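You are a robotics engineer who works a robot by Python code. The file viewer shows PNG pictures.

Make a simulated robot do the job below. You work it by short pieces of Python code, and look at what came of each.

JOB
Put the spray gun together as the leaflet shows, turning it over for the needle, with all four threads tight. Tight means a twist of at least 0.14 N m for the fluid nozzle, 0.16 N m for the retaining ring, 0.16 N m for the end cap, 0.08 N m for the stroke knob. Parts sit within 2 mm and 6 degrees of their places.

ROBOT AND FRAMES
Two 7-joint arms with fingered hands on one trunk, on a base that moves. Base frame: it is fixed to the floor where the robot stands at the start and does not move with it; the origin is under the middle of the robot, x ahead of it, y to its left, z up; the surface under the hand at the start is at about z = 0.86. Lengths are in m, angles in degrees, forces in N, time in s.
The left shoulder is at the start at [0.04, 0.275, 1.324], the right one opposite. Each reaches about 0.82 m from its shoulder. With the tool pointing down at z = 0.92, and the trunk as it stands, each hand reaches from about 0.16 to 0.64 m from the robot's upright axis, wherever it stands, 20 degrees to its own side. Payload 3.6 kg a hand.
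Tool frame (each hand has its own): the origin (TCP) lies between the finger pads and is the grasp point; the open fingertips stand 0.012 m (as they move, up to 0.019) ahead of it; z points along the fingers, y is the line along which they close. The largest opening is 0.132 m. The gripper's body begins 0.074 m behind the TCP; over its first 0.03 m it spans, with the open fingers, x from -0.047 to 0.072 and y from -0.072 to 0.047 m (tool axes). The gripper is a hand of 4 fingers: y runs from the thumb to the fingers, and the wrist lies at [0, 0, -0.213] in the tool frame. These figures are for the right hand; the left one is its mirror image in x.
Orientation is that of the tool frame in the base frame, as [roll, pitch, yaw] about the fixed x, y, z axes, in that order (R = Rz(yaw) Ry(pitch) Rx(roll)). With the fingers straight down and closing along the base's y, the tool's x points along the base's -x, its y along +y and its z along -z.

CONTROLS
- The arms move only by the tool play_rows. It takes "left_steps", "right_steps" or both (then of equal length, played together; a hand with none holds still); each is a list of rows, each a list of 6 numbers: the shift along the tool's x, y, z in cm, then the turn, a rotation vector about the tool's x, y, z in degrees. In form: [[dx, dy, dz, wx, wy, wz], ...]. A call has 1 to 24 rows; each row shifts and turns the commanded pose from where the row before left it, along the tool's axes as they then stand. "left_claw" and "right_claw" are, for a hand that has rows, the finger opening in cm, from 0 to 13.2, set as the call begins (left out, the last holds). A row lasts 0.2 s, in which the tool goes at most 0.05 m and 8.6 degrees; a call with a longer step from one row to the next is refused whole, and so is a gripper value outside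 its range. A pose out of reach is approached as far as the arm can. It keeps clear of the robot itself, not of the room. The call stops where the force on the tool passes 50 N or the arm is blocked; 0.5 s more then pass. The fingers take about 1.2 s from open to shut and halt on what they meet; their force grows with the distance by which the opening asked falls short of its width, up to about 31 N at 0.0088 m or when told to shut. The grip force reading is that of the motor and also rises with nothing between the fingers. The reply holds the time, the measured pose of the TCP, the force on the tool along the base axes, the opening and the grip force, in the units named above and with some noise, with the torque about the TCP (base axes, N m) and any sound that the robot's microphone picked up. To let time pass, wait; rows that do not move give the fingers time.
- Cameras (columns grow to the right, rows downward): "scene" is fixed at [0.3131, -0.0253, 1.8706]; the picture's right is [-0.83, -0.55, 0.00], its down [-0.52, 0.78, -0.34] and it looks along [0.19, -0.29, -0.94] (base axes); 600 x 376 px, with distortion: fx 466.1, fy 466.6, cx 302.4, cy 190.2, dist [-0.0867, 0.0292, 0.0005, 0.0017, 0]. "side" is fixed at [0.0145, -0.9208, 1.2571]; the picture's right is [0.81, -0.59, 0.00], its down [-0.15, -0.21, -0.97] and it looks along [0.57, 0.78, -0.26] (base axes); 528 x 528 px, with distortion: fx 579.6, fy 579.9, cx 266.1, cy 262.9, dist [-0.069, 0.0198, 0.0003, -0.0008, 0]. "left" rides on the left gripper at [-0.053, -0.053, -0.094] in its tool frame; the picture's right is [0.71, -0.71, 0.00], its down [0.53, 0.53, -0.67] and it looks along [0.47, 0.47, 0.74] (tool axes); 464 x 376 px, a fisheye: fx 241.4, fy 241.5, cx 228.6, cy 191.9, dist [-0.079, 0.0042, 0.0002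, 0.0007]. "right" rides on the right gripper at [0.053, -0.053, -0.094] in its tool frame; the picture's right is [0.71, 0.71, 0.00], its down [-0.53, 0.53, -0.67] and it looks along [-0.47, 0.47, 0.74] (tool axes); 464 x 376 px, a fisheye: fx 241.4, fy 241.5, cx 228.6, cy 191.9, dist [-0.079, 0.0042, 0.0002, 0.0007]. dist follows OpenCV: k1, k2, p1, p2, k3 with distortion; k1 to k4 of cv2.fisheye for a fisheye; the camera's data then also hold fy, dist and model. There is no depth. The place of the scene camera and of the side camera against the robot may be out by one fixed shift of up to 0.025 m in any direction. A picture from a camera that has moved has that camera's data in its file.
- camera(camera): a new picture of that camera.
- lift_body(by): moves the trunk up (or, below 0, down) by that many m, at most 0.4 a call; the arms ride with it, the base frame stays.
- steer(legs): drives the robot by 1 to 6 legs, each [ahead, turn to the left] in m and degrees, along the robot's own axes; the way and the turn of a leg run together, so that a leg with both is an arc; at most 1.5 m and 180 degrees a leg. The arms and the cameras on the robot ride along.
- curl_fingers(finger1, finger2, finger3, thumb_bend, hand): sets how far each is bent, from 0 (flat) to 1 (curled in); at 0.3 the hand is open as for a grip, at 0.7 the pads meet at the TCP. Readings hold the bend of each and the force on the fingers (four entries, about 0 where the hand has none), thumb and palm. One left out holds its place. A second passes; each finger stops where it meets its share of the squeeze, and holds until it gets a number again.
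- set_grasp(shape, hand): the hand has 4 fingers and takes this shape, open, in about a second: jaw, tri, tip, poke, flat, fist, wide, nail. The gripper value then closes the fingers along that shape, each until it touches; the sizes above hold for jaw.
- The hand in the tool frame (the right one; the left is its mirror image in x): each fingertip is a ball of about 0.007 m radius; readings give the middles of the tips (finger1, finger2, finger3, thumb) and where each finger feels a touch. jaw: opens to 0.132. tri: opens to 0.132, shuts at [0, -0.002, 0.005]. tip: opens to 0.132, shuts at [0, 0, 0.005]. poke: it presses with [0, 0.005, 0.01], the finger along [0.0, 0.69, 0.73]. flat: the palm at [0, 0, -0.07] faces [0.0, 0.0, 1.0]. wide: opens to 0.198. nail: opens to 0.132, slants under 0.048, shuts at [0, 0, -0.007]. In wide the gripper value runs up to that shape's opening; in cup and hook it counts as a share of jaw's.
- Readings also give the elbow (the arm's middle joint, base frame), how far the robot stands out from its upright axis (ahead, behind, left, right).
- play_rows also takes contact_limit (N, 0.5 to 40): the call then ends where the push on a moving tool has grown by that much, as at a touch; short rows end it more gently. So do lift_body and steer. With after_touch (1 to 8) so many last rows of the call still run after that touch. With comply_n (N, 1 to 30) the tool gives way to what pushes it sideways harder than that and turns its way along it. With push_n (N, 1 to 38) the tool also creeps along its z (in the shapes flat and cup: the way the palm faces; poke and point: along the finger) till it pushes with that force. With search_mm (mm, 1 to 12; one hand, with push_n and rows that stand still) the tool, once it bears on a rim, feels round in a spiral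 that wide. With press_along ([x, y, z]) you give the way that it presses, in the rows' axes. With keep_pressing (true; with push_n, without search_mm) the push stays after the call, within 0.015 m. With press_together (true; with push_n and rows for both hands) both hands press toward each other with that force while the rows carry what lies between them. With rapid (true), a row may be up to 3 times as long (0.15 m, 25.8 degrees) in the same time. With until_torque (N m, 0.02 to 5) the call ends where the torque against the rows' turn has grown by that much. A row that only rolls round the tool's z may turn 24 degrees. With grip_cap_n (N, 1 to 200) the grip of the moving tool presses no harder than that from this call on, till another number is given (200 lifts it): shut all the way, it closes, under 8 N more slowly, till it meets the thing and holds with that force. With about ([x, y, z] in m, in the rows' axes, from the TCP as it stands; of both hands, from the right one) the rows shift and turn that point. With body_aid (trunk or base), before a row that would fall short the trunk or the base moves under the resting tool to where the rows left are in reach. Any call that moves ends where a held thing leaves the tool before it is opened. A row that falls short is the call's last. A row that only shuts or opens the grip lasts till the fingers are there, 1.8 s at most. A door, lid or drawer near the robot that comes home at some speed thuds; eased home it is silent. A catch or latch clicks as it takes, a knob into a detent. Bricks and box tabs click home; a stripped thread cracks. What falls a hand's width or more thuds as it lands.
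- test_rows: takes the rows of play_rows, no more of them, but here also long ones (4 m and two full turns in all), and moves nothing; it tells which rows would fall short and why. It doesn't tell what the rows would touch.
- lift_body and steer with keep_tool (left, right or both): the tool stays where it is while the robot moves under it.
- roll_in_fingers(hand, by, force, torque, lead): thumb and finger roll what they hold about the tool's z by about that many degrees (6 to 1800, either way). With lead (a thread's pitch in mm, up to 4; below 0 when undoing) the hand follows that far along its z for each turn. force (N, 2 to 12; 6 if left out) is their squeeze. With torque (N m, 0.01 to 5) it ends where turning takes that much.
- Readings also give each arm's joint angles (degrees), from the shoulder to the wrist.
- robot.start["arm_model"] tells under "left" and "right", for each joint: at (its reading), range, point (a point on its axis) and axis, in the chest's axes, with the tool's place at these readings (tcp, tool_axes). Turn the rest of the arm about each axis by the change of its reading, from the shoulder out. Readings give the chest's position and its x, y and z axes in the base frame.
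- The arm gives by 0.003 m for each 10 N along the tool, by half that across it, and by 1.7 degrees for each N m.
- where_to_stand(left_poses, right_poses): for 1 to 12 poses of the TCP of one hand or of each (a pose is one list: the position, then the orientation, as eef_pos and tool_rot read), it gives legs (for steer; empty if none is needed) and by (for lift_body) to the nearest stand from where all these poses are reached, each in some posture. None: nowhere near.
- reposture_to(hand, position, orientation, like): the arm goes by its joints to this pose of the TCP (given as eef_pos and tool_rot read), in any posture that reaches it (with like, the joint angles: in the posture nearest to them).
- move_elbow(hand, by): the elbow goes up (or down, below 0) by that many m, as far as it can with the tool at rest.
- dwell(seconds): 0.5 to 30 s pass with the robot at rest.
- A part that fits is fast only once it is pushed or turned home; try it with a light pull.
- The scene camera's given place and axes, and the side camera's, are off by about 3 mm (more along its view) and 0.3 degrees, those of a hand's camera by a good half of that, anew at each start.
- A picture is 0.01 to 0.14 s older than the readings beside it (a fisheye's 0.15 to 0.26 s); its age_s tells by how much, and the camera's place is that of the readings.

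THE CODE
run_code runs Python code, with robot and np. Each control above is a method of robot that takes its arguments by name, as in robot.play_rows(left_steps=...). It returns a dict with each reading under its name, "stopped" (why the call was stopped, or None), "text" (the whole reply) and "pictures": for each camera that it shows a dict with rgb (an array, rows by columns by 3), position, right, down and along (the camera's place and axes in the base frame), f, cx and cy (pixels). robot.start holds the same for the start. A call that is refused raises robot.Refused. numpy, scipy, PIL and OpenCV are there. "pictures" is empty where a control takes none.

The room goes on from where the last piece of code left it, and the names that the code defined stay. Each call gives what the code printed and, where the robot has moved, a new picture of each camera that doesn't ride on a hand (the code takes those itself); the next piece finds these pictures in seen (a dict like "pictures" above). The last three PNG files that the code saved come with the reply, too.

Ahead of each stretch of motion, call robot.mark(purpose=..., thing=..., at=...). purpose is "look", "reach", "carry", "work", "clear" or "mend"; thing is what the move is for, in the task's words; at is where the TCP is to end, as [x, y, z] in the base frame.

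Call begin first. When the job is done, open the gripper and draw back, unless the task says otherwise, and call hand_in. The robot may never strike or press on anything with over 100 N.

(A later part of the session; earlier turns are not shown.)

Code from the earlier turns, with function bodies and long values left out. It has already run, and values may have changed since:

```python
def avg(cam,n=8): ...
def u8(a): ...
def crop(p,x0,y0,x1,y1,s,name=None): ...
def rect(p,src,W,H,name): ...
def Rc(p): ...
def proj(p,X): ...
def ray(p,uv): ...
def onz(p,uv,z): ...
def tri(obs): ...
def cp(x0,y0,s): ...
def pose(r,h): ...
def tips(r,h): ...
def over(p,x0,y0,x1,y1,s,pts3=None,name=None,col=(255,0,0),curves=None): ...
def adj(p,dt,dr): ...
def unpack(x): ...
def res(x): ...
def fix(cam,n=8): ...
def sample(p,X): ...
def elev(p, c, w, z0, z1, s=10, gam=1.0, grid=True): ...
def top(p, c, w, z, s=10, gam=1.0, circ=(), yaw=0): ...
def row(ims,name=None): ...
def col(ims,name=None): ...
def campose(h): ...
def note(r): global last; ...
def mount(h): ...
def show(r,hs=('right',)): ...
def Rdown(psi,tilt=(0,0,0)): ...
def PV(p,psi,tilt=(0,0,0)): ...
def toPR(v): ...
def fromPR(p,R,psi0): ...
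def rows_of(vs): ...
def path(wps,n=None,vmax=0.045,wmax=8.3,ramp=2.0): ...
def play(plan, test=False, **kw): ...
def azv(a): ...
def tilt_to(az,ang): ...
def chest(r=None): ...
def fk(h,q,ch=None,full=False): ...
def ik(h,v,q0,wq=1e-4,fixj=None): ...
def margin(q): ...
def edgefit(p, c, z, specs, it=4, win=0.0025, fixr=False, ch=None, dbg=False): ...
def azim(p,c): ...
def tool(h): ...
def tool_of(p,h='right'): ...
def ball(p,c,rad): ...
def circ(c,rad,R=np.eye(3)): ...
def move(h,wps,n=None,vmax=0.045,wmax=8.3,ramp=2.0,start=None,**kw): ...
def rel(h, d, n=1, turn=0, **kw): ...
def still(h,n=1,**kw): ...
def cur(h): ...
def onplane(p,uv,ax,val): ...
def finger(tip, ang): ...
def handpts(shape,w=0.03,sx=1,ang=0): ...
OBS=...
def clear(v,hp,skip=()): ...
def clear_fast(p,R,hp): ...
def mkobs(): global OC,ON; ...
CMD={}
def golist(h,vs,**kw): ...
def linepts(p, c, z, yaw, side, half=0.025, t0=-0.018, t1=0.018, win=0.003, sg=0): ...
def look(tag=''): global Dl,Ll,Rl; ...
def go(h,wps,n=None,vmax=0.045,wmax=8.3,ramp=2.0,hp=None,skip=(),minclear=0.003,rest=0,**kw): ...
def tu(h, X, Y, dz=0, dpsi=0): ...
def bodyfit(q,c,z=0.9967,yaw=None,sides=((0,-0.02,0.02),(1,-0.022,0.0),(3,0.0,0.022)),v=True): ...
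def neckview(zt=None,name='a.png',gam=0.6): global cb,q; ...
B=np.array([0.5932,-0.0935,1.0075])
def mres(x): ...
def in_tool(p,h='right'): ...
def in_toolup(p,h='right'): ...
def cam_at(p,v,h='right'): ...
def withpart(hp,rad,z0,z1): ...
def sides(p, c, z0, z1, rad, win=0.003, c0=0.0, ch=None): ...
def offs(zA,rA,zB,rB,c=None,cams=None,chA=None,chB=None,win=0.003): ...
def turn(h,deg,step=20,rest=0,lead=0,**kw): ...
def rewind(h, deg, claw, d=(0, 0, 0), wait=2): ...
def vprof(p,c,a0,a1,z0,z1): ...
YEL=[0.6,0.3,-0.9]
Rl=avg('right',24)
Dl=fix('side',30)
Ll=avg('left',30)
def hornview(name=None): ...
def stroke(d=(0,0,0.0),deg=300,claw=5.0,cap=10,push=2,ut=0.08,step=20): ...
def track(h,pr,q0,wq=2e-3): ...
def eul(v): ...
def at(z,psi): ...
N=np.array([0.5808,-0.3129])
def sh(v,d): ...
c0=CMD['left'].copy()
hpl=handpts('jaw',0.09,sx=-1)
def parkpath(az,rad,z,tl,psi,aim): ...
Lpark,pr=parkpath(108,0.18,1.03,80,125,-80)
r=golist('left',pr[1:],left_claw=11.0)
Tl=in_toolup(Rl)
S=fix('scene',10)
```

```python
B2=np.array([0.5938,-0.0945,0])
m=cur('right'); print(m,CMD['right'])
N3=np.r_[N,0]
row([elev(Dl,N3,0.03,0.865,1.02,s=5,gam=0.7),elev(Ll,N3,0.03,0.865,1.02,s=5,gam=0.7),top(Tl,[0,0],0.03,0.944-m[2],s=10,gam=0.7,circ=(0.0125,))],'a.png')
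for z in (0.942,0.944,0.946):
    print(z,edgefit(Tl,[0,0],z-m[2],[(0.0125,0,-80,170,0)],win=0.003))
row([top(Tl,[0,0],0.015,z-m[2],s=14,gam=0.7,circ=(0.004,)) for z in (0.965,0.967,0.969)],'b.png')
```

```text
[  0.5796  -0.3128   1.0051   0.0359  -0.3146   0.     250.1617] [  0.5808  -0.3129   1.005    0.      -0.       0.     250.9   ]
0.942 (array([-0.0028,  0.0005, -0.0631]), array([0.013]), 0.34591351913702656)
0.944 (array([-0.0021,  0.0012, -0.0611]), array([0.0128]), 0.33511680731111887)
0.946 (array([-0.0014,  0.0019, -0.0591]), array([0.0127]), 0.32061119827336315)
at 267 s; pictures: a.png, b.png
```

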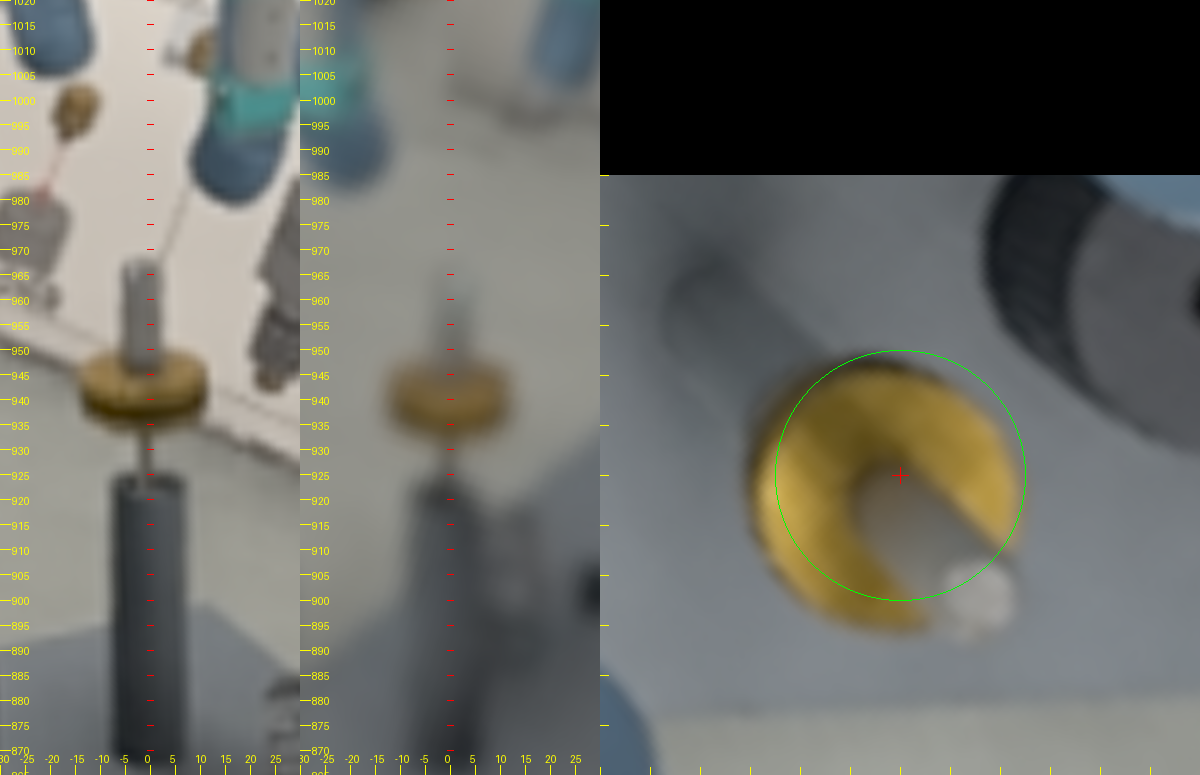

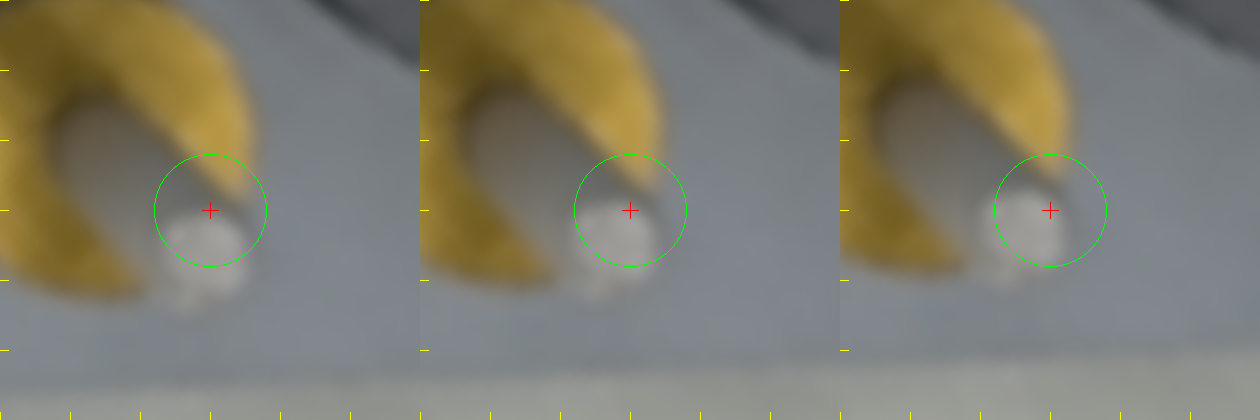

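```python
v=tu('right',-0.0022,0.0010); v[2]=0.9675
robot.mark(purpose='reach',thing='needle',at=[float(x) for x in v[:3]])
r=go('right',[v],vmax=0.009,rest=2,right_claw=2.0); show(r)
look(); Tl=in_toolup(Rl); m=cur('right'); print(m)
row([elev(Dl,N3,0.03,0.915,0.995,s=8,gam=0.7),elev(Ll,N3,0.03,0.915,0.995,s=8,gam=0.7)],'a.png')
row([top(Tl,[0,0],0.02,z,s=12,gam=0.7,circ=(0.004,)) for z in (-0.002,0.0,0.002)],'b.png')
```

```text
t 269.4 stopped: None
right pos [0.5808, -0.3119, 0.9671] rot [-179.7, 0.1, -109.8] F [0.0, 0.0, -0.3] T [0.01, 0.0, 0.03] w 0.0193 gf 0.1 jaw
   ff [0.1, 0.0, 0.0, 0.1, 0.0, 0.1] tips [[0.0178, -0.0002, 0.0065], [0.0005, 0.0178, 0.0054], [-0.0171, -0.0004, 0.0064], [0.0003, -0.0175, 0.0052]] q [65.0, 47.6, -73.2, 95.5, -103.1, 80.0, 68.7]
   extra {'left_mean force': [0.19, 0.17, 0.06], 'right_mean force': [-0.37, -0.01, 0.27], "right joints allow a turn about the tool's z of": [120.0, -240.0]}
[  0.5806  -0.3116   0.9676  -0.0511  -0.2503  -0.     250.1434]
at 269 s; pictures: scene, side, a.png, b.png
```

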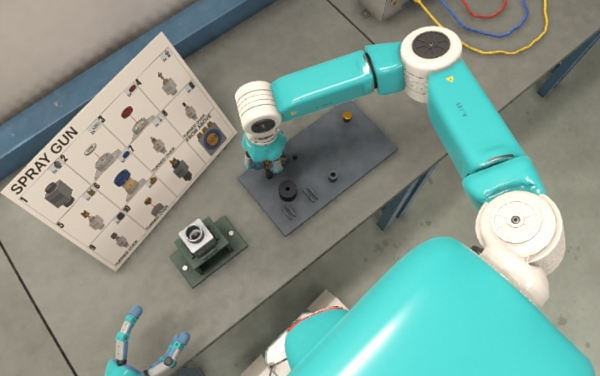

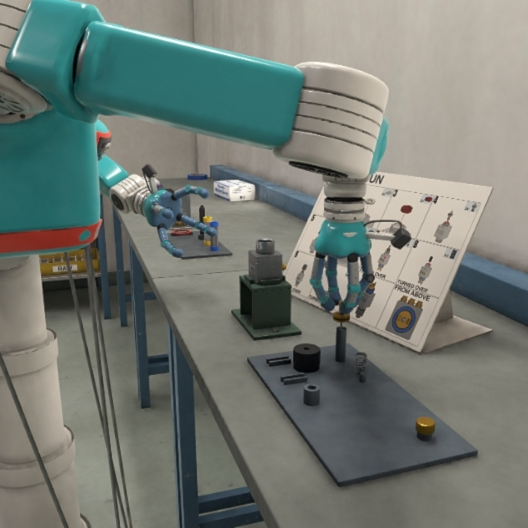

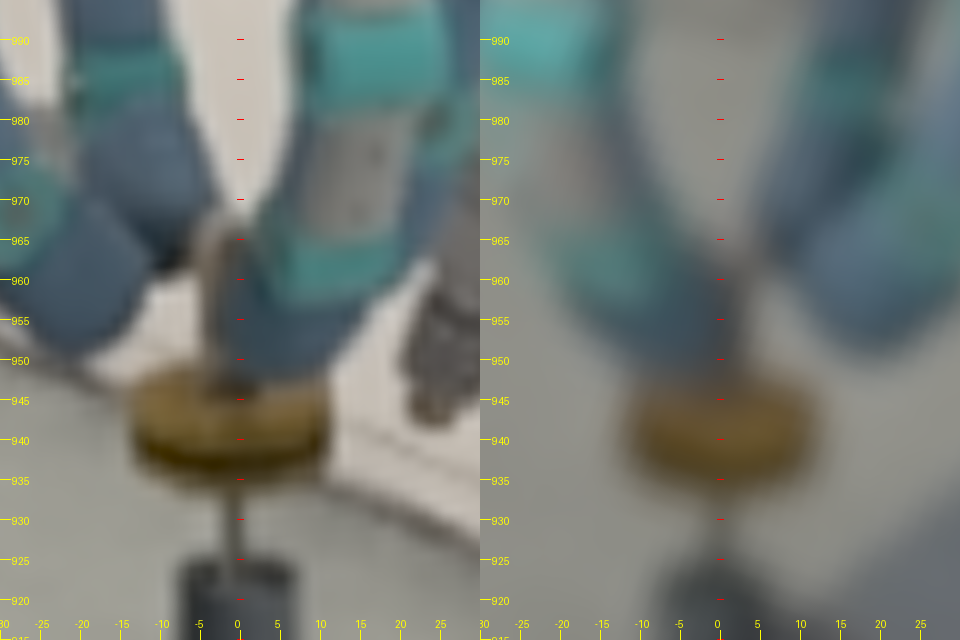

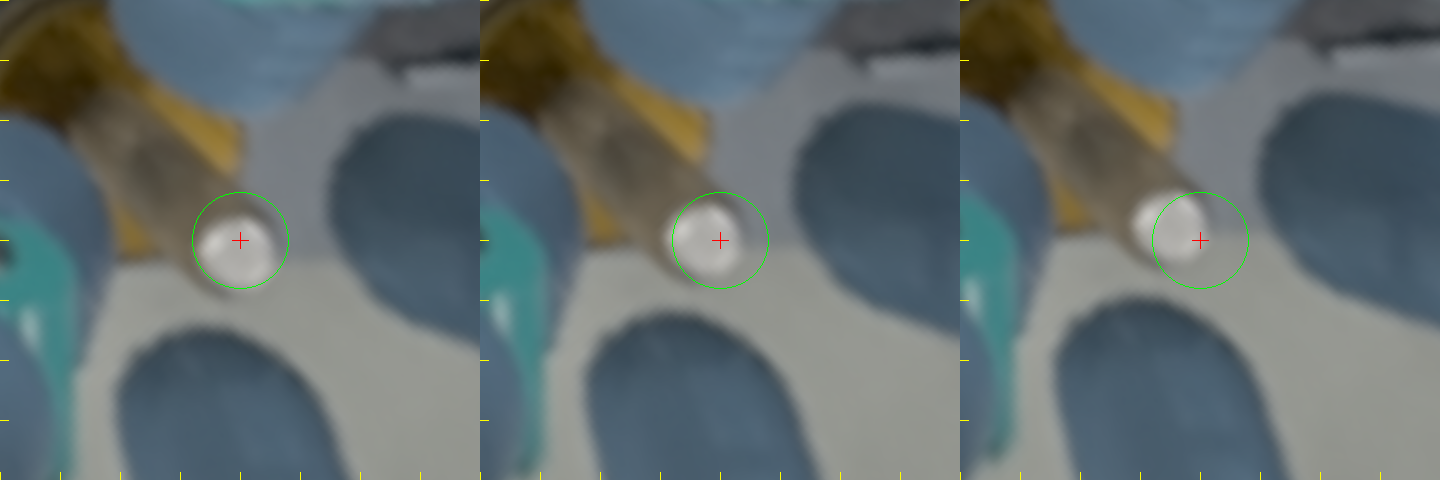

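```python
v=tu('right',0.0005,0.0027)
r=golist('right',[v])
r=still('right',4,right_claw=0,grip_cap_n=10); show(r)
look(); Tl=in_toolup(Rl); m=cur('right'); print(m)
row([elev(Dl,N3,0.03,0.915,0.995,s=8,gam=0.7),top(Tl,[0,0],0.025,0.0,s=12,gam=0.7,circ=(0.004,))],'a.png')
```

```text
t 271.2 stopped: None
right pos [0.5829, -0.312, 0.967] rot [-179.7, 0.1, -109.8] F [-0.9, -0.5, -0.3] T [0.01, -0.01, -0.01] w 0.0061 gf 9.9 jaw
   ff [9.3, 9.3, 9.8, 0.1, 9.2, 0.0] tips [[0.0073, 0.0006, 0.0056], [0.0008, 0.0078, 0.0047], [-0.0092, 0.0005, 0.0047], [-0.0002, -0.009, 0.0053]] q [65.1, 47.4, -73.2, 94.8, -102.9, 79.9, 68.2]
   extra {'left_mean force': [-0.12, -0.09, 0.01], 'right_mean force': [-0.29, -0.14, 0.32], 'right_touch': [[0.0038, -0.0001, 0.0056], [-0.0002, 0.0041, 0.0058], [-0.0054, 0.0, 0.0047], [-0.0004, -0.0054, 0.0047]], "right joints allow a turn about the tool's z of": [120.0, -240.0]}
[  0.5823  -0.313    0.967   -0.0554  -0.2743  -0.     250.1479]
at 271 s; pictures: scene, side, a.png
```

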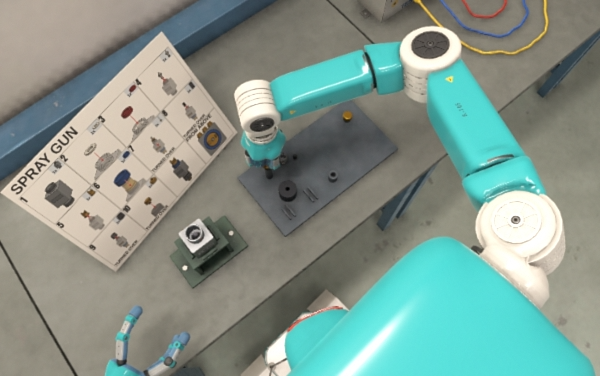

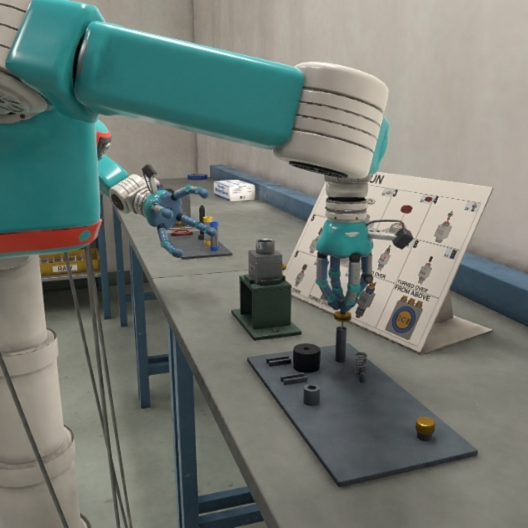

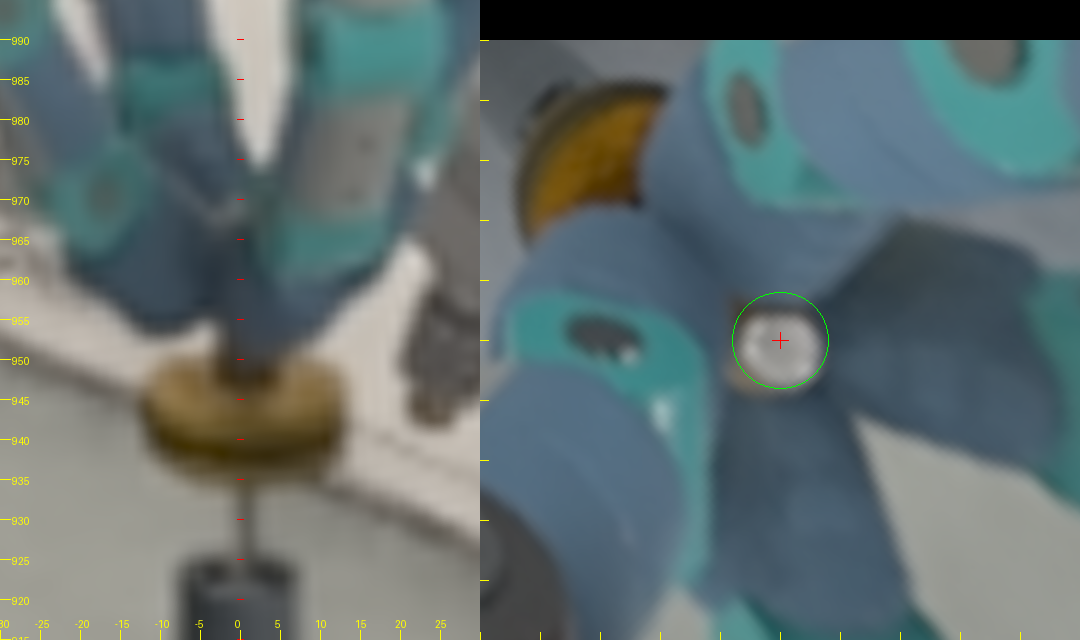

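```python
c0=CMD['right'].copy()
robot.mark(purpose='carry',thing='needle',at=[float(B2[0]),float(B2[1]),1.035])
wps=[PV([c0[0],c0[1],1.0],250.9),PV([c0[0],c0[1],1.036],250.9),PV([0.586,-0.265,1.105],250.9),PV([0.592,-0.15,1.137],250.9),PV([B2[0],B2[1],1.13],250.9)]
pr=path([c0]+wps,vmax=0.022); print(len(pr)-1); print(np.round(pr[:,:3],3))
r=play({'right':pr},test=True)
```

```text
18
[[ 0.585 -0.313  0.968]
 [ 0.585 -0.313  0.973]
 [ 0.585 -0.313  0.988]
 [ 0.585 -0.313  1.009]
 [ 0.585 -0.313  1.03 ]
 [ 0.585 -0.31   1.05 ]
 [ 0.585 -0.301  1.069]
 [ 0.585 -0.288  1.085]
 [ 0.586 -0.273  1.099]
 [ 0.586 -0.256  1.11 ]
 [ 0.587 -0.237  1.119]
 [ 0.588 -0.217  1.126]
 [ 0.59  -0.197  1.131]
 [ 0.591 -0.177  1.135]
 [ 0.592 -0.156  1.137]
 [ 0.593 -0.135  1.137]
 [ 0.593 -0.115  1.134]
 [ 0.594 -0.1    1.131]
 [ 0.594 -0.094  1.13 ]]
every row is in reach
right fingertips at the last pose, as now bent (base frame): [[0.591, -0.102, 1.125], [0.586, -0.091, 1.125], [0.597, -0.086, 1.125], [0.602, -0.097, 1.125]]
at 271 s; pictures: scene, side
```

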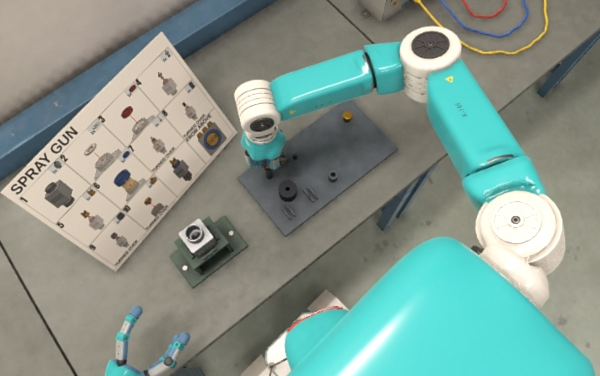

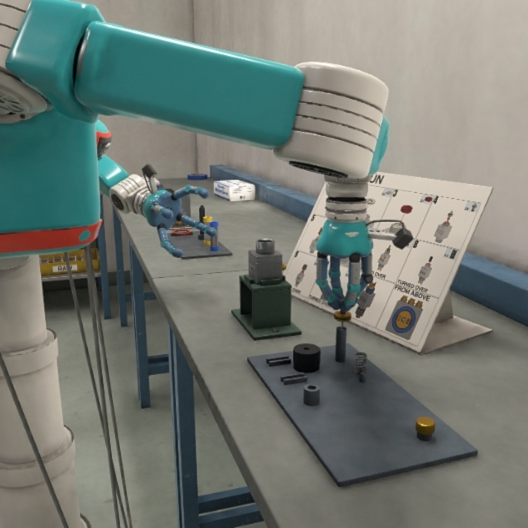

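```python
wps=[PV([c0[0],c0[1],1.0],250.9),PV([c0[0],c0[1],1.046],250.9),PV([0.587,-0.268,1.11],250.9),PV([0.593,-0.15,1.137],250.9),PV([B2[0]+0.001,B2[1],1.13],250.9)]
r=go('right',wps,vmax=0.022,rest=2); show(r)
Rl=avg('right',10); Dl=fix('side',20); Ll=avg('left',20); Tl=in_toolup(Rl); m=cur('right'); print(m)
row([elev(Dl,B2,0.025,0.99,1.135,s=7,gam=0.8),elev(Ll,B2,0.025,0.99,1.135,s=7,gam=0.8),elev(Rl,B2,0.025,0.99,1.135,s=7,gam=0.8)],'a.png')
```

```text
t 275.7 stopped: None
right pos [0.5948, -0.0936, 1.1306] rot [-179.7, 0.1, -109.8] F [0.7, -0.1, -0.8] T [-0.01, -0.04, -0.03] w 0.0061 gf 9.9 jaw
   ff [9.3, 8.0, 9.9, 0.1, 8.9, 0.1] tips [[0.0073, 0.0006, 0.0056], [0.0008, 0.0078, 0.0047], [-0.0092, 0.0005, 0.0047], [-0.0002, -0.009, 0.0053]] q [89.5, 21.5, -68.0, 84.5, -90.1, 94.8, 88.2]
   extra {'left_mean force': [0.15, 0.14, -0.03], 'right_mean force': [0.13, 0.09, -0.43], 'right_touch': [[0.0035, 0.0005, 0.0046], [0.0001, 0.0037, 0.0045], [-0.0052, -0.0006, 0.006], [0.0006, -0.0044, 0.0053]], "right joints allow a turn about the tool's z of": [80.0, -260.0]}
[  0.5942  -0.0953   1.1304  -0.0147  -0.2863  -0.     250.2001]
at 276 s; pictures: scene, side, a.png
```

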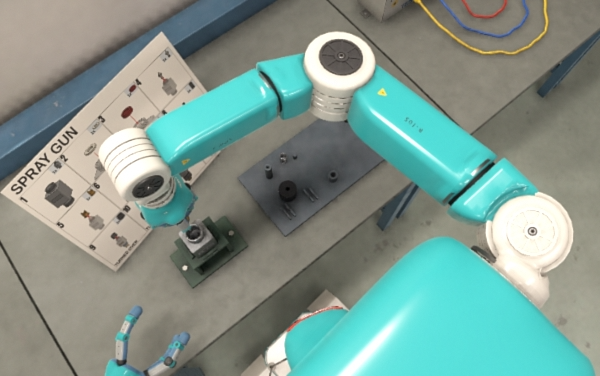

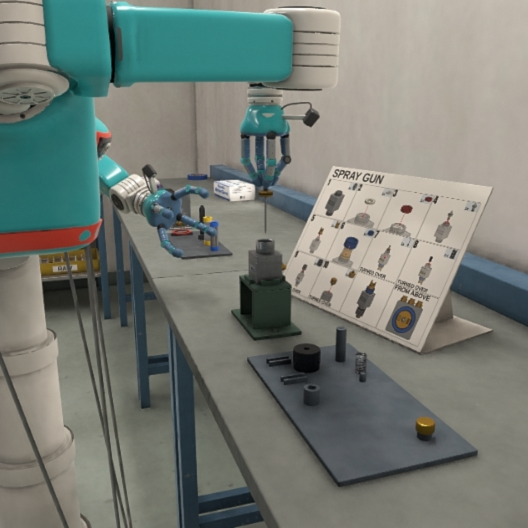

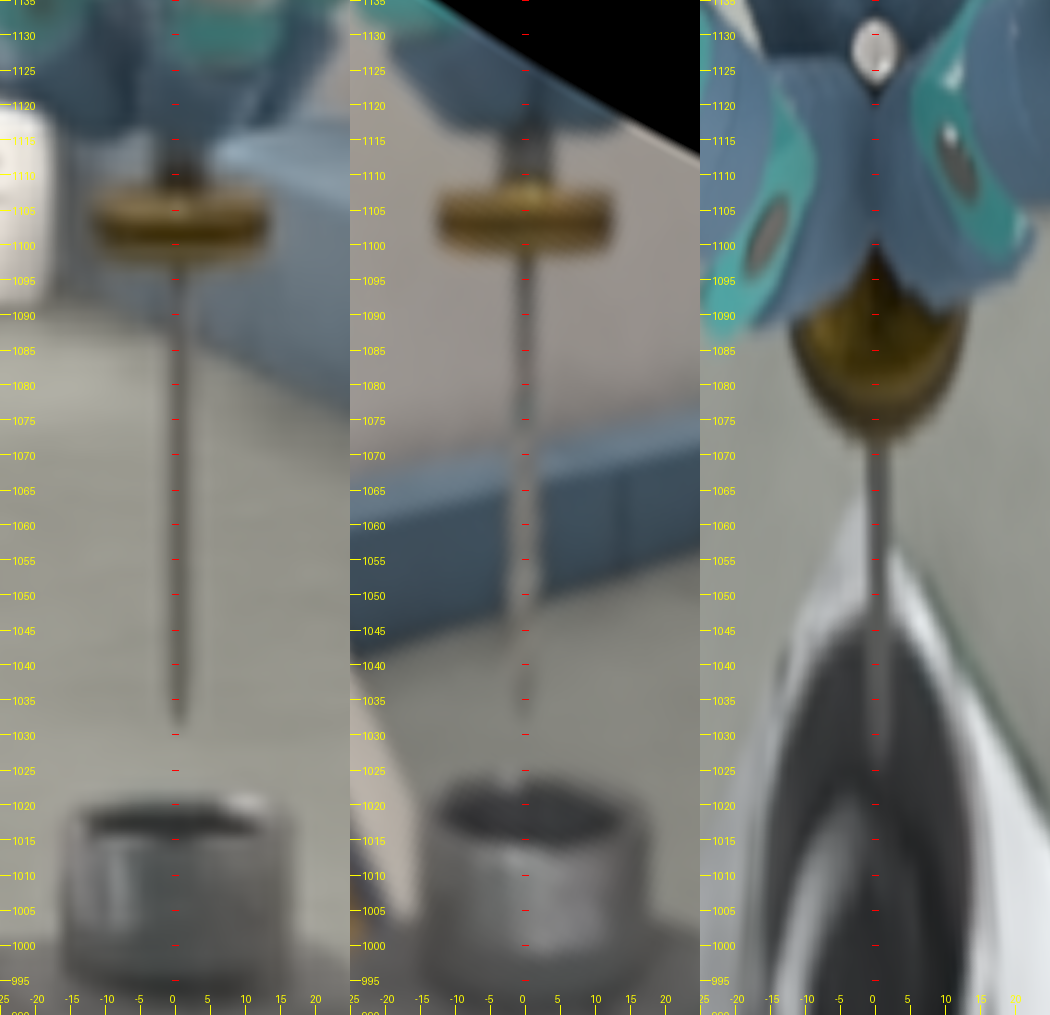

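```python
v=CMD['right'].copy(); v[0]-=0.0010; v[1]-=0.0008
vs=[]
for z in np.r_[np.arange(1.125,1.056,-0.005),1.055,1.0535,1.0535]:
    w=v.copy(); w[2]=z; vs.append(w)
r=golist('right',vs,contact_limit=3); show(r)
if r['stopped']: CMD['right'][:2]=v[:2]; CMD['right'][3:]=v[3:]
Rl=avg('right',10); Dl=fix('side',20); Ll=avg('left',20); Tl=in_toolup(Rl); m=cur('right'); print(m)
row([elev(Dl,B2,0.025,0.99,1.06,s=9,gam=0.8),elev(Ll,B2,0.025,0.99,1.06,s=9,gam=0.8),elev(Rl,B2,0.025,0.99,1.06,s=9,gam=0.8)],'a.png')
print(offs((1.025,1.028),0.0125,(1.002,1.012),0.0165,c=B2,chA=YEL))
```

```text
t 279.6 stopped: None
right pos [0.5922, -0.0937, 1.0526] rot [-179.7, 0.1, -109.8] F [-0.4, 0.1, -1.2] T [0.01, 0.01, -0.01] w 0.0061 gf 9.8 jaw
   ff [9.2, 8.0, 9.9, 0.0, 9.0, 0.0] tips [[0.0073, 0.0006, 0.0056], [0.0008, 0.0078, 0.0047], [-0.0092, 0.0005, 0.0047], [-0.0002, -0.009, 0.0053]] q [83.0, 19.5, -73.4, 84.1, -96.2, 88.3, 87.9]
   extra {'right_touch': [[0.0045, -0.0005, 0.005], [-0.0006, 0.0036, 0.0045], [-0.0052, 0.0003, 0.0052], [0.0007, -0.0054, 0.006]], "right joints allow a turn about the tool's z of": [80.0, -260.0]}
[  0.5935  -0.0949   1.0529  -0.0179  -0.2716  -0.     250.1892]
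  A [ 0.33 23.35] B [ 0.21 33.62]
  A [ 0.36 22.98] B [ 1.44 33.49]
[0.0008 0.0009]
at 280 s; pictures: scene, side, a.png
```

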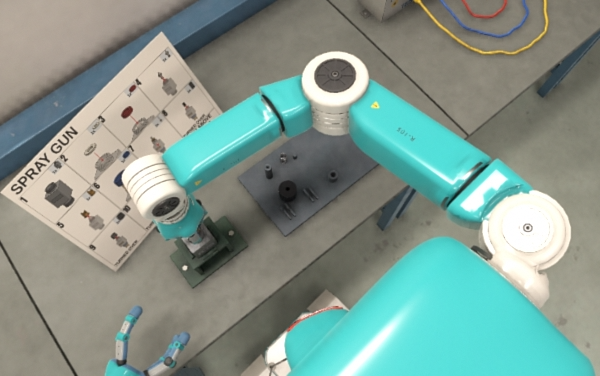

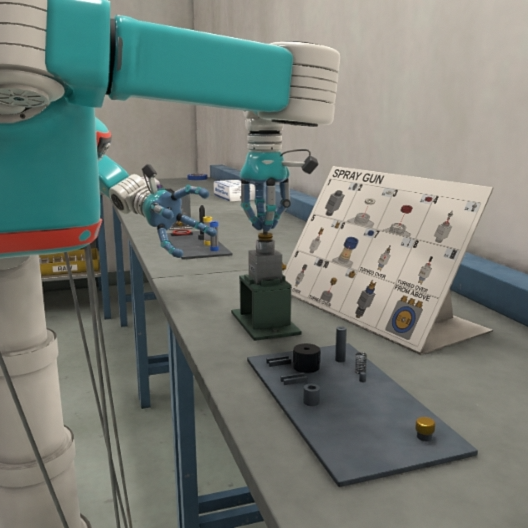

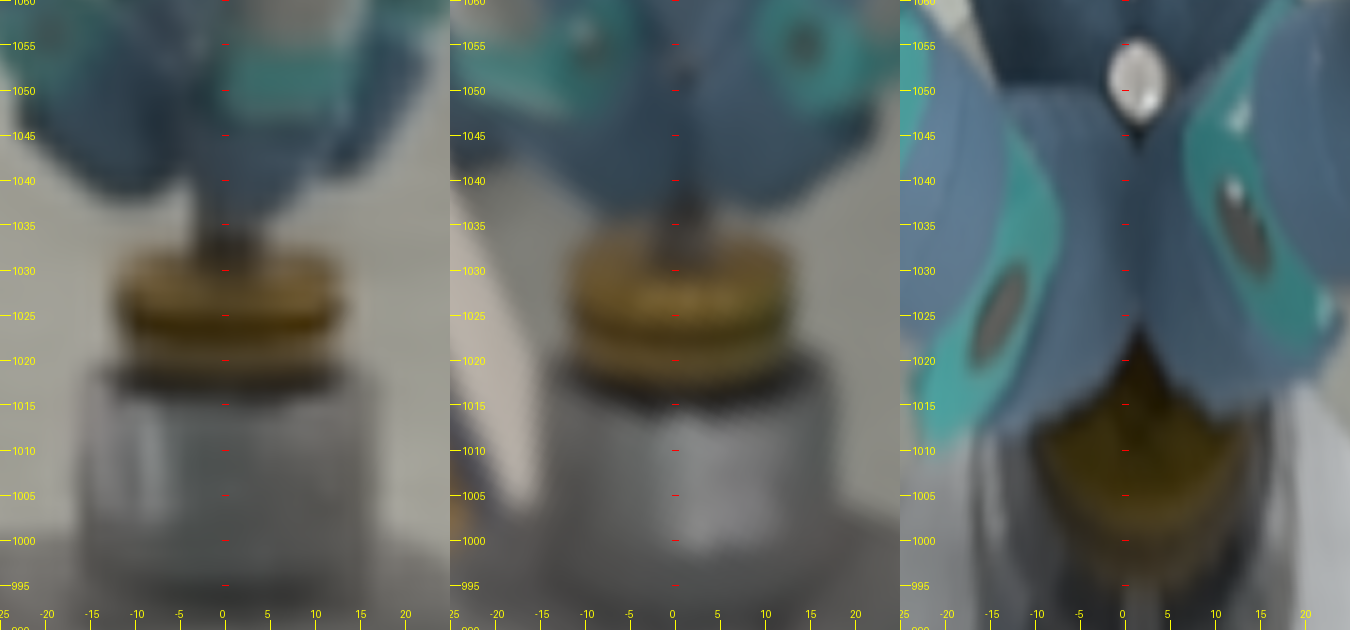

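```python
v=CMD['right'].copy(); v[0]-=0.0005; v[1]-=0.0005
vs=[]
for z in [1.052,1.049,1.046,1.042,1.039,1.0365,1.0345,1.033,1.033]:
    w=v.copy(); w[2]=z; vs.append(w)
r=golist('right',vs,contact_limit=3); show(r)
if r['stopped']: CMD['right'][:2]=v[:2]; CMD['right'][3:]=v[3:]
look(); m=cur('right'); print(m)
row([elev(Dl,B2,0.025,0.99,1.06,s=9,gam=0.8),elev(Ll,B2,0.025,0.99,1.06,s=9,gam=0.8)],'a.png')
```

```text
t 281.9 stopped: None
right pos [0.5937, -0.0958, 1.034] rot [-179.7, 0.1, -109.8] F [-0.4, -1.0, 0.0] T [-0.04, 0.02, -0.01] w 0.0062 gf 9.7 jaw
   ff [9.1, 8.2, 9.5, 0.1, 9.1, 0.0] tips [[0.0073, 0.0006, 0.0056], [0.0008, 0.0078, 0.0047], [-0.0095, -0.0003, 0.0047], [-0.0002, -0.009, 0.0053]] q [81.3, 19.1, -74.8, 83.7, -97.8, 86.7, 87.7]
   extra {'right_touch': [[0.0036, 0.0002, 0.0051], [-0.0002, 0.0043, 0.0054], [-0.0044, -0.0003, 0.0038], [0.0003, -0.0054, 0.0054]], "right joints allow a turn about the tool's z of": [90.0, -260.0]}
[  0.5938  -0.0971   1.034   -0.0463  -0.2955  -0.     250.1221]
at 282 s; pictures: scene, side, a.png
```

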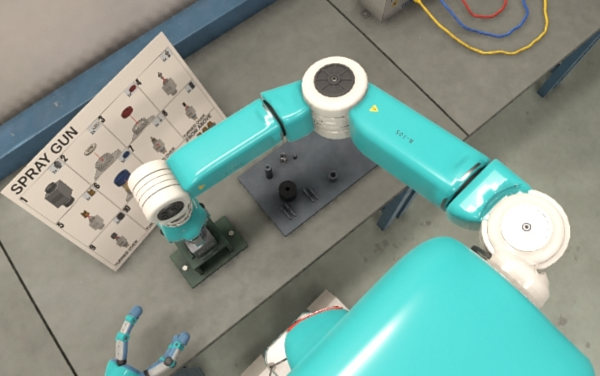

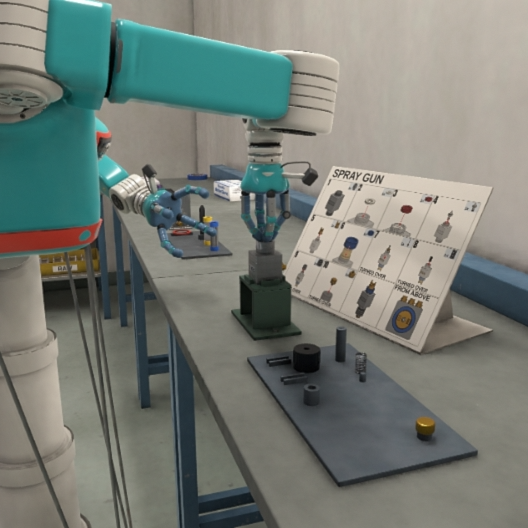

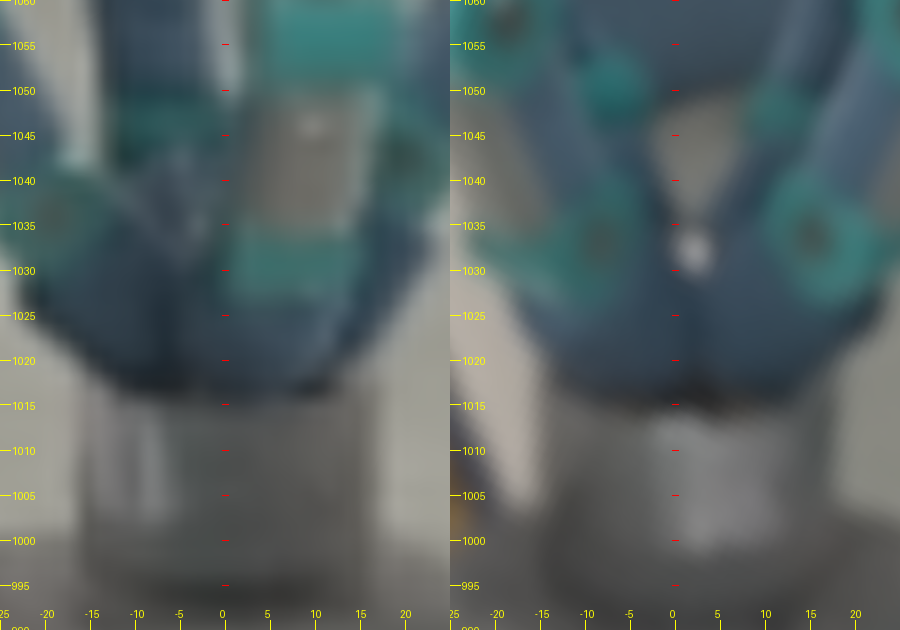

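```python
OBS['nhold']=((0.5808,-0.3129),0.0075,0.867,0.925); del OBS['piston']; OBS['neck']=((B2[0],B2[1]),0.0165,0.99,1.018); OBS['stem']=((B2[0],B2[1]),0.004,0.99,1.032); mkobs()
SP=np.array([0.5766,-0.3619])
c0=CMD['right'].copy()
robot.mark(purpose='clear',thing='needle',at=[float(c0[0]),float(c0[1]),1.06])
def at0(z,psi=None): 
    w=c0.copy(); w[2]=z
    if psi is not None: w[6]=psi
    return w
r=golist('right',[at0(1.034),at0(1.0345),at0(1.038),at0(1.047)],right_claw=2.8)
robot.mark(purpose='reach',thing='spring',at=[float(SP[0]),float(SP[1]),0.899])
wps=[PV([0.592,-0.12,1.066],256),PV([0.584,-0.27,1.03],290),PV([SP[0]+0.001,SP[1]+0.004,0.965],309),PV([SP[0]+0.001,SP[1],0.93],310)]
r=go('right',wps,vmax=0.04,rest=2,hp=handpts('jaw',0.028)); show(r)
Rl=avg('right',10); Dl=fix('side',20); Ll=avg('left',20); S=fix('scene',12); Tl=in_toolup(Rl); m=cur('right'); print(m)
row([elev(Dl,B2,0.025,0.99,1.05,s=9,gam=0.8),elev(Ll,B2,0.025,0.99,1.05,s=9,gam=0.8),top(S,B2,0.025,1.018,s=10,gam=0.7)],'a.png')
row([elev(Dl,np.r_[SP,0],0.03,0.86,0.94,s=8,gam=0.8),top(Tl,[0,0],0.025,0.898-m[2],s=12,gam=0.7,circ=(0.008,))],'b.png')
```

```text
clearance (np.float64(0.009290939457201415), 'stem') rows 11
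t 286.0 stopped: None
right pos [0.5748, -0.3606, 0.9302] rot [-179.9, 0.1, -50.6] F [-0.5, -0.6, 1.4] T [-0.01, -0.01, 0.07] w 0.028 gf 0.1 jaw
   ff [0.1, 0.2, 0.1, 0.0, 0.0, 0.0] tips [[0.0202, -0.0006, 0.0051], [-0.0004, 0.0209, 0.0047], [-0.02, -0.0001, 0.0049], [-0.0003, -0.0202, 0.005]] q [62.9, 51.9, -78.3, 92.1, -102.2, 72.4, 2.6]
   extra {'left_mean force': [-0.05, 0.16, 0.16], 'right_mean force': [0.0, 0.15, 0.01], "right joints allow a turn about the tool's z of": [170.0, -170.0]}
[  0.5743  -0.3617   0.93     0.0606  -0.0307   0.     309.4318]
at 286 s; pictures: scene, side, a.png, b.png
```

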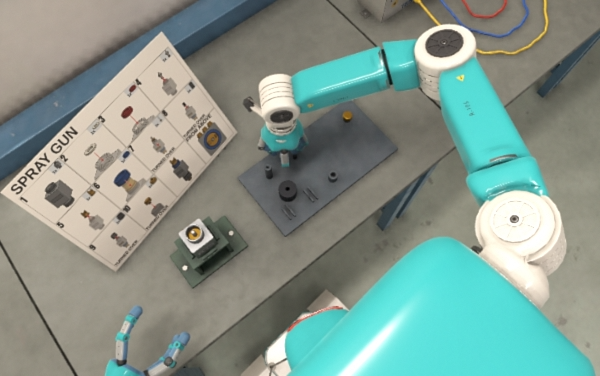

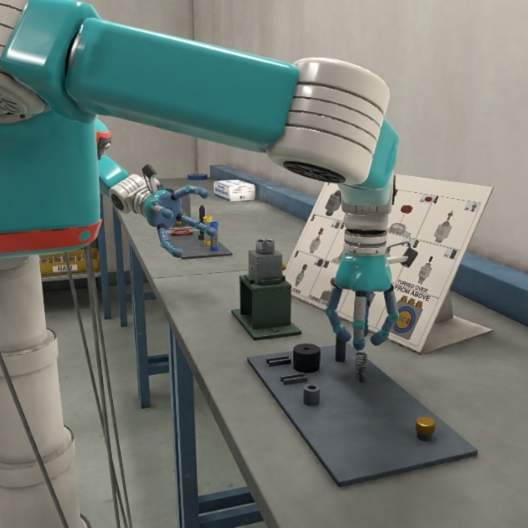

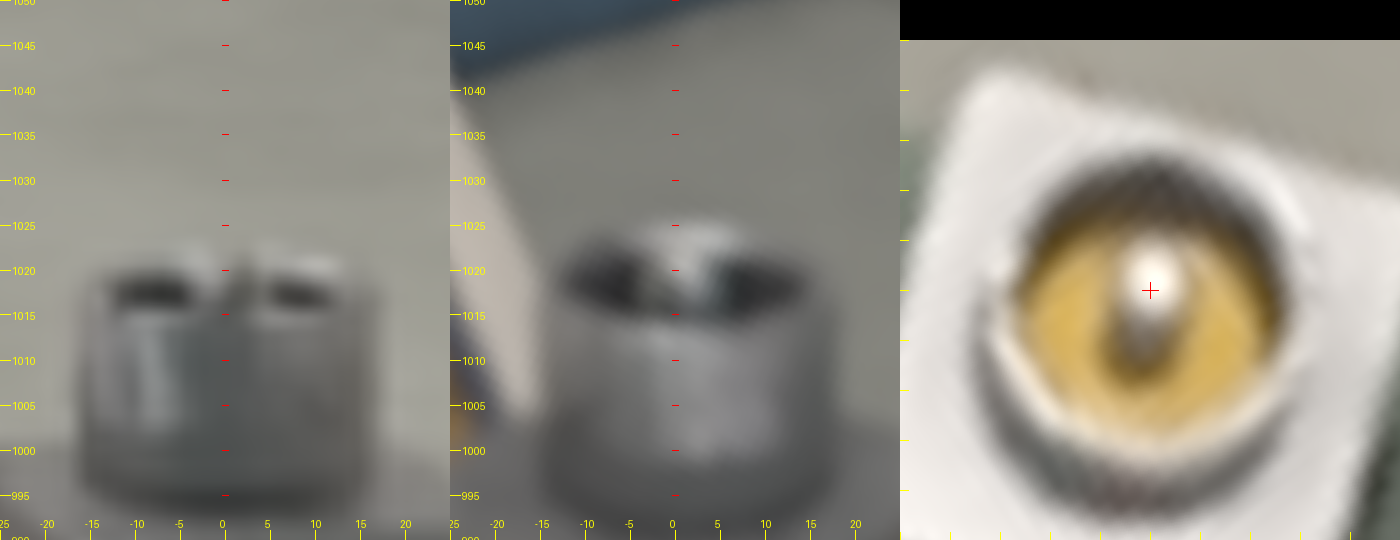

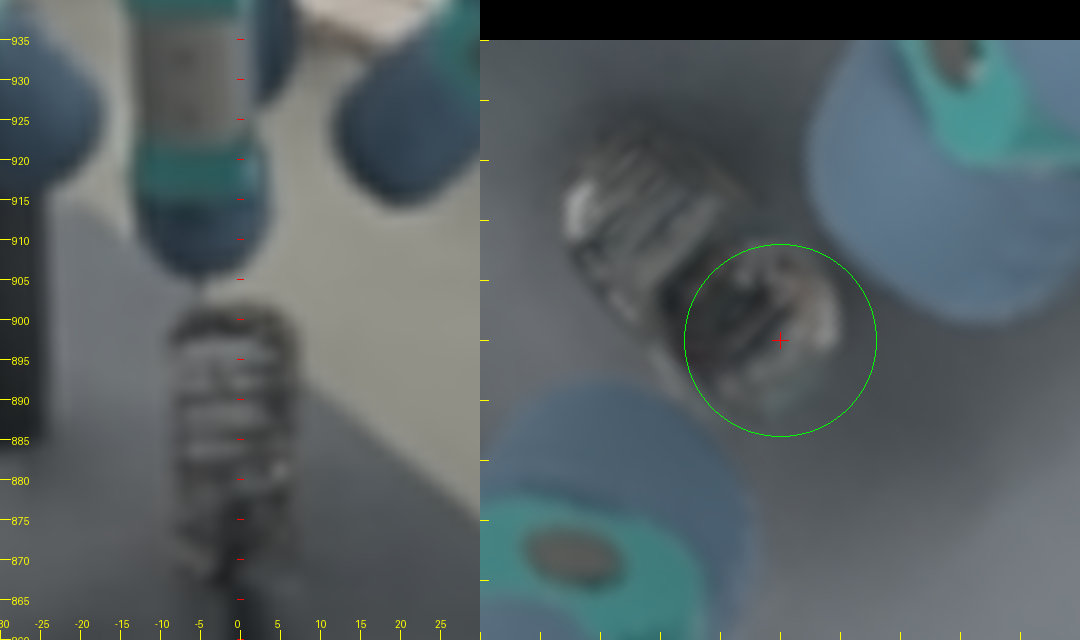

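```python
v=tu('right',0.0010,0.0026); v[2]=0.8995
r=go('right',[v],vmax=0.01,rest=2,hp=handpts('jaw',0.028),skip=('spring',)); show(r)
Rl=avg('right',12); Dl=fix('side',20); Tl=in_toolup(Rl); m=cur('right'); print(m)
row([elev(Dl,np.r_[SP,0],0.03,0.86,0.94,s=8,gam=0.8),top(Tl,[0,0],0.022,-0.001,s=14,gam=0.6,circ=(0.0078,))],'b.png')
```

```text
clearance (np.float64(0.005212529276967708), 'peg') rows 6
t 287.6 stopped: None
right pos [0.5773, -0.3596, 0.9006] rot [-179.9, 0.1, -50.6] F [-1.0, 0.0, -0.1] T [0.01, -0.02, -0.03] w 0.028 gf 0.1 jaw
   ff [0.0, 0.0, 0.0, 0.1, 0.1, 0.1] tips [[0.0202, -0.0006, 0.0051], [-0.0004, 0.0209, 0.0047], [-0.02, -0.0001, 0.0049], [-0.0003, -0.0202, 0.005]] q [60.9, 49.0, -79.3, 87.7, -104.0, 69.8, 1.3]
   extra {'left_mean force': [-0.11, -0.3, -0.31], 'right_mean force': [-0.18, 0.28, -0.11], "right joints allow a turn about the tool's z of": [200.0, -170.0]}
[  0.5777  -0.3603   0.8997   0.0884  -0.0507   0.     309.3622]
at 288 s; pictures: scene, side, b.png
```

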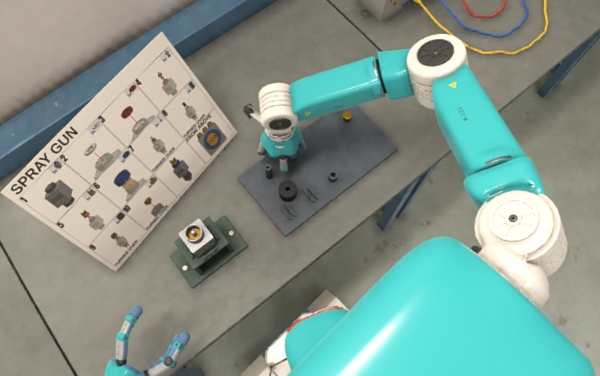

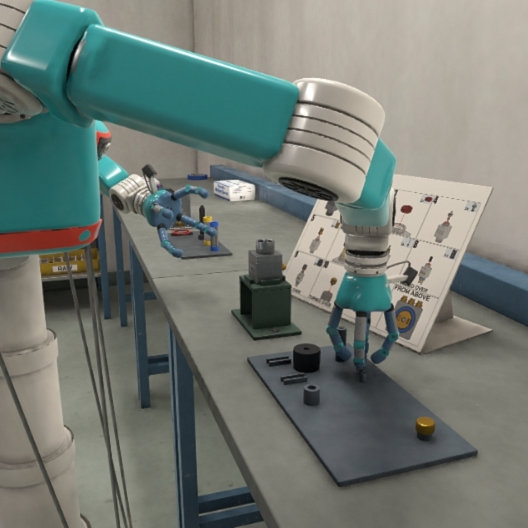

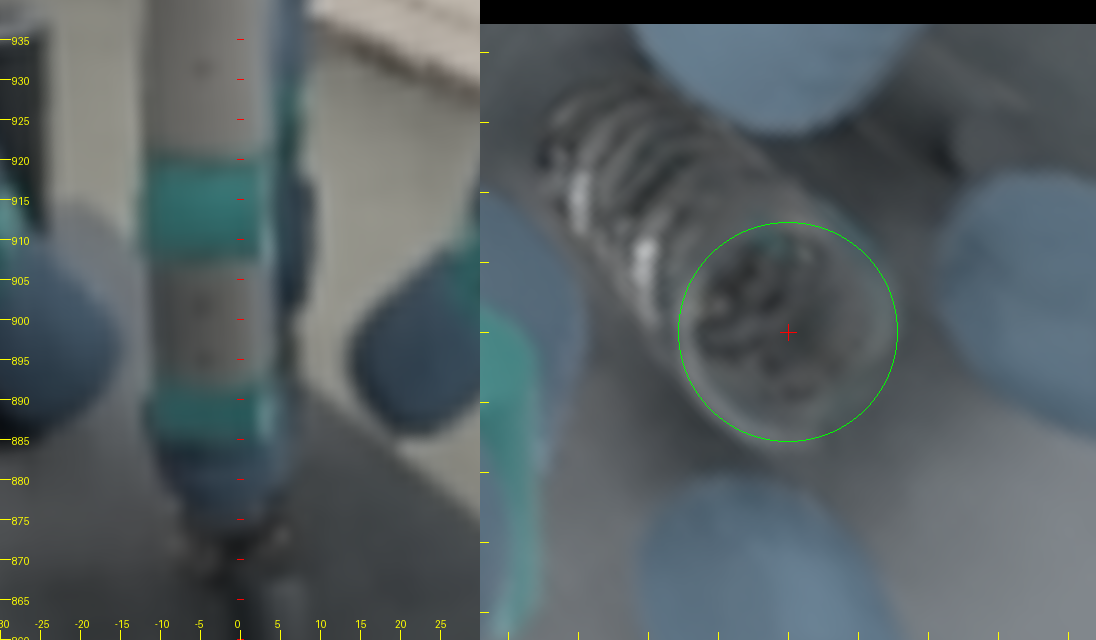

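```python
v=tu('right',-0.0002,0.0002,-0.0012)
r=golist('right',[v])
r=still('right',5,right_claw=0,grip_cap_n=6); show(r)
Rl=avg('right',12); Dl=fix('side',20); Tl=in_toolup(Rl); m=cur('right'); print(m)
row([elev(Dl,np.r_[SP,0],0.03,0.86,0.94,s=8,gam=0.8),top(Tl,[0,0],0.022,0.0,s=14,gam=0.6,circ=(0.0078,))],'b.png')
```

```text
t 290.0 stopped: None
right pos [0.5779, -0.3587, 0.8987] rot [-179.9, 0.1, -50.6] F [-0.4, -0.1, -1.1] T [0.01, 0.06, 0.02] w 0.0139 gf 6.1 jaw
   ff [5.0, 5.4, 5.6, 0.0, 5.4, 0.0] tips [[0.0121, -0.0003, 0.0053], [-0.0002, 0.0128, 0.0054], [-0.0143, 0.0, 0.0046], [0.0001, -0.0133, 0.0052]] q [60.8, 48.9, -79.3, 87.4, -104.0, 69.8, 1.1]
   extra {'left_mean force': [-0.06, 0.13, 0.1], 'right_mean force': [-0.08, 0.07, 0.3], 'right_touch': [[0.0072, 0.0001, 0.0057], [-0.0013, 0.0088, 0.0051], [-0.0095, 0.0002, 0.005], [0.0, -0.0078, 0.0057]], "right joints allow a turn about the tool's z of": [200.0, -170.0]}
[  0.5783  -0.36     0.8983   0.0789  -0.0684   0.     309.4084]
at 290 s; pictures: scene, side, b.png
```

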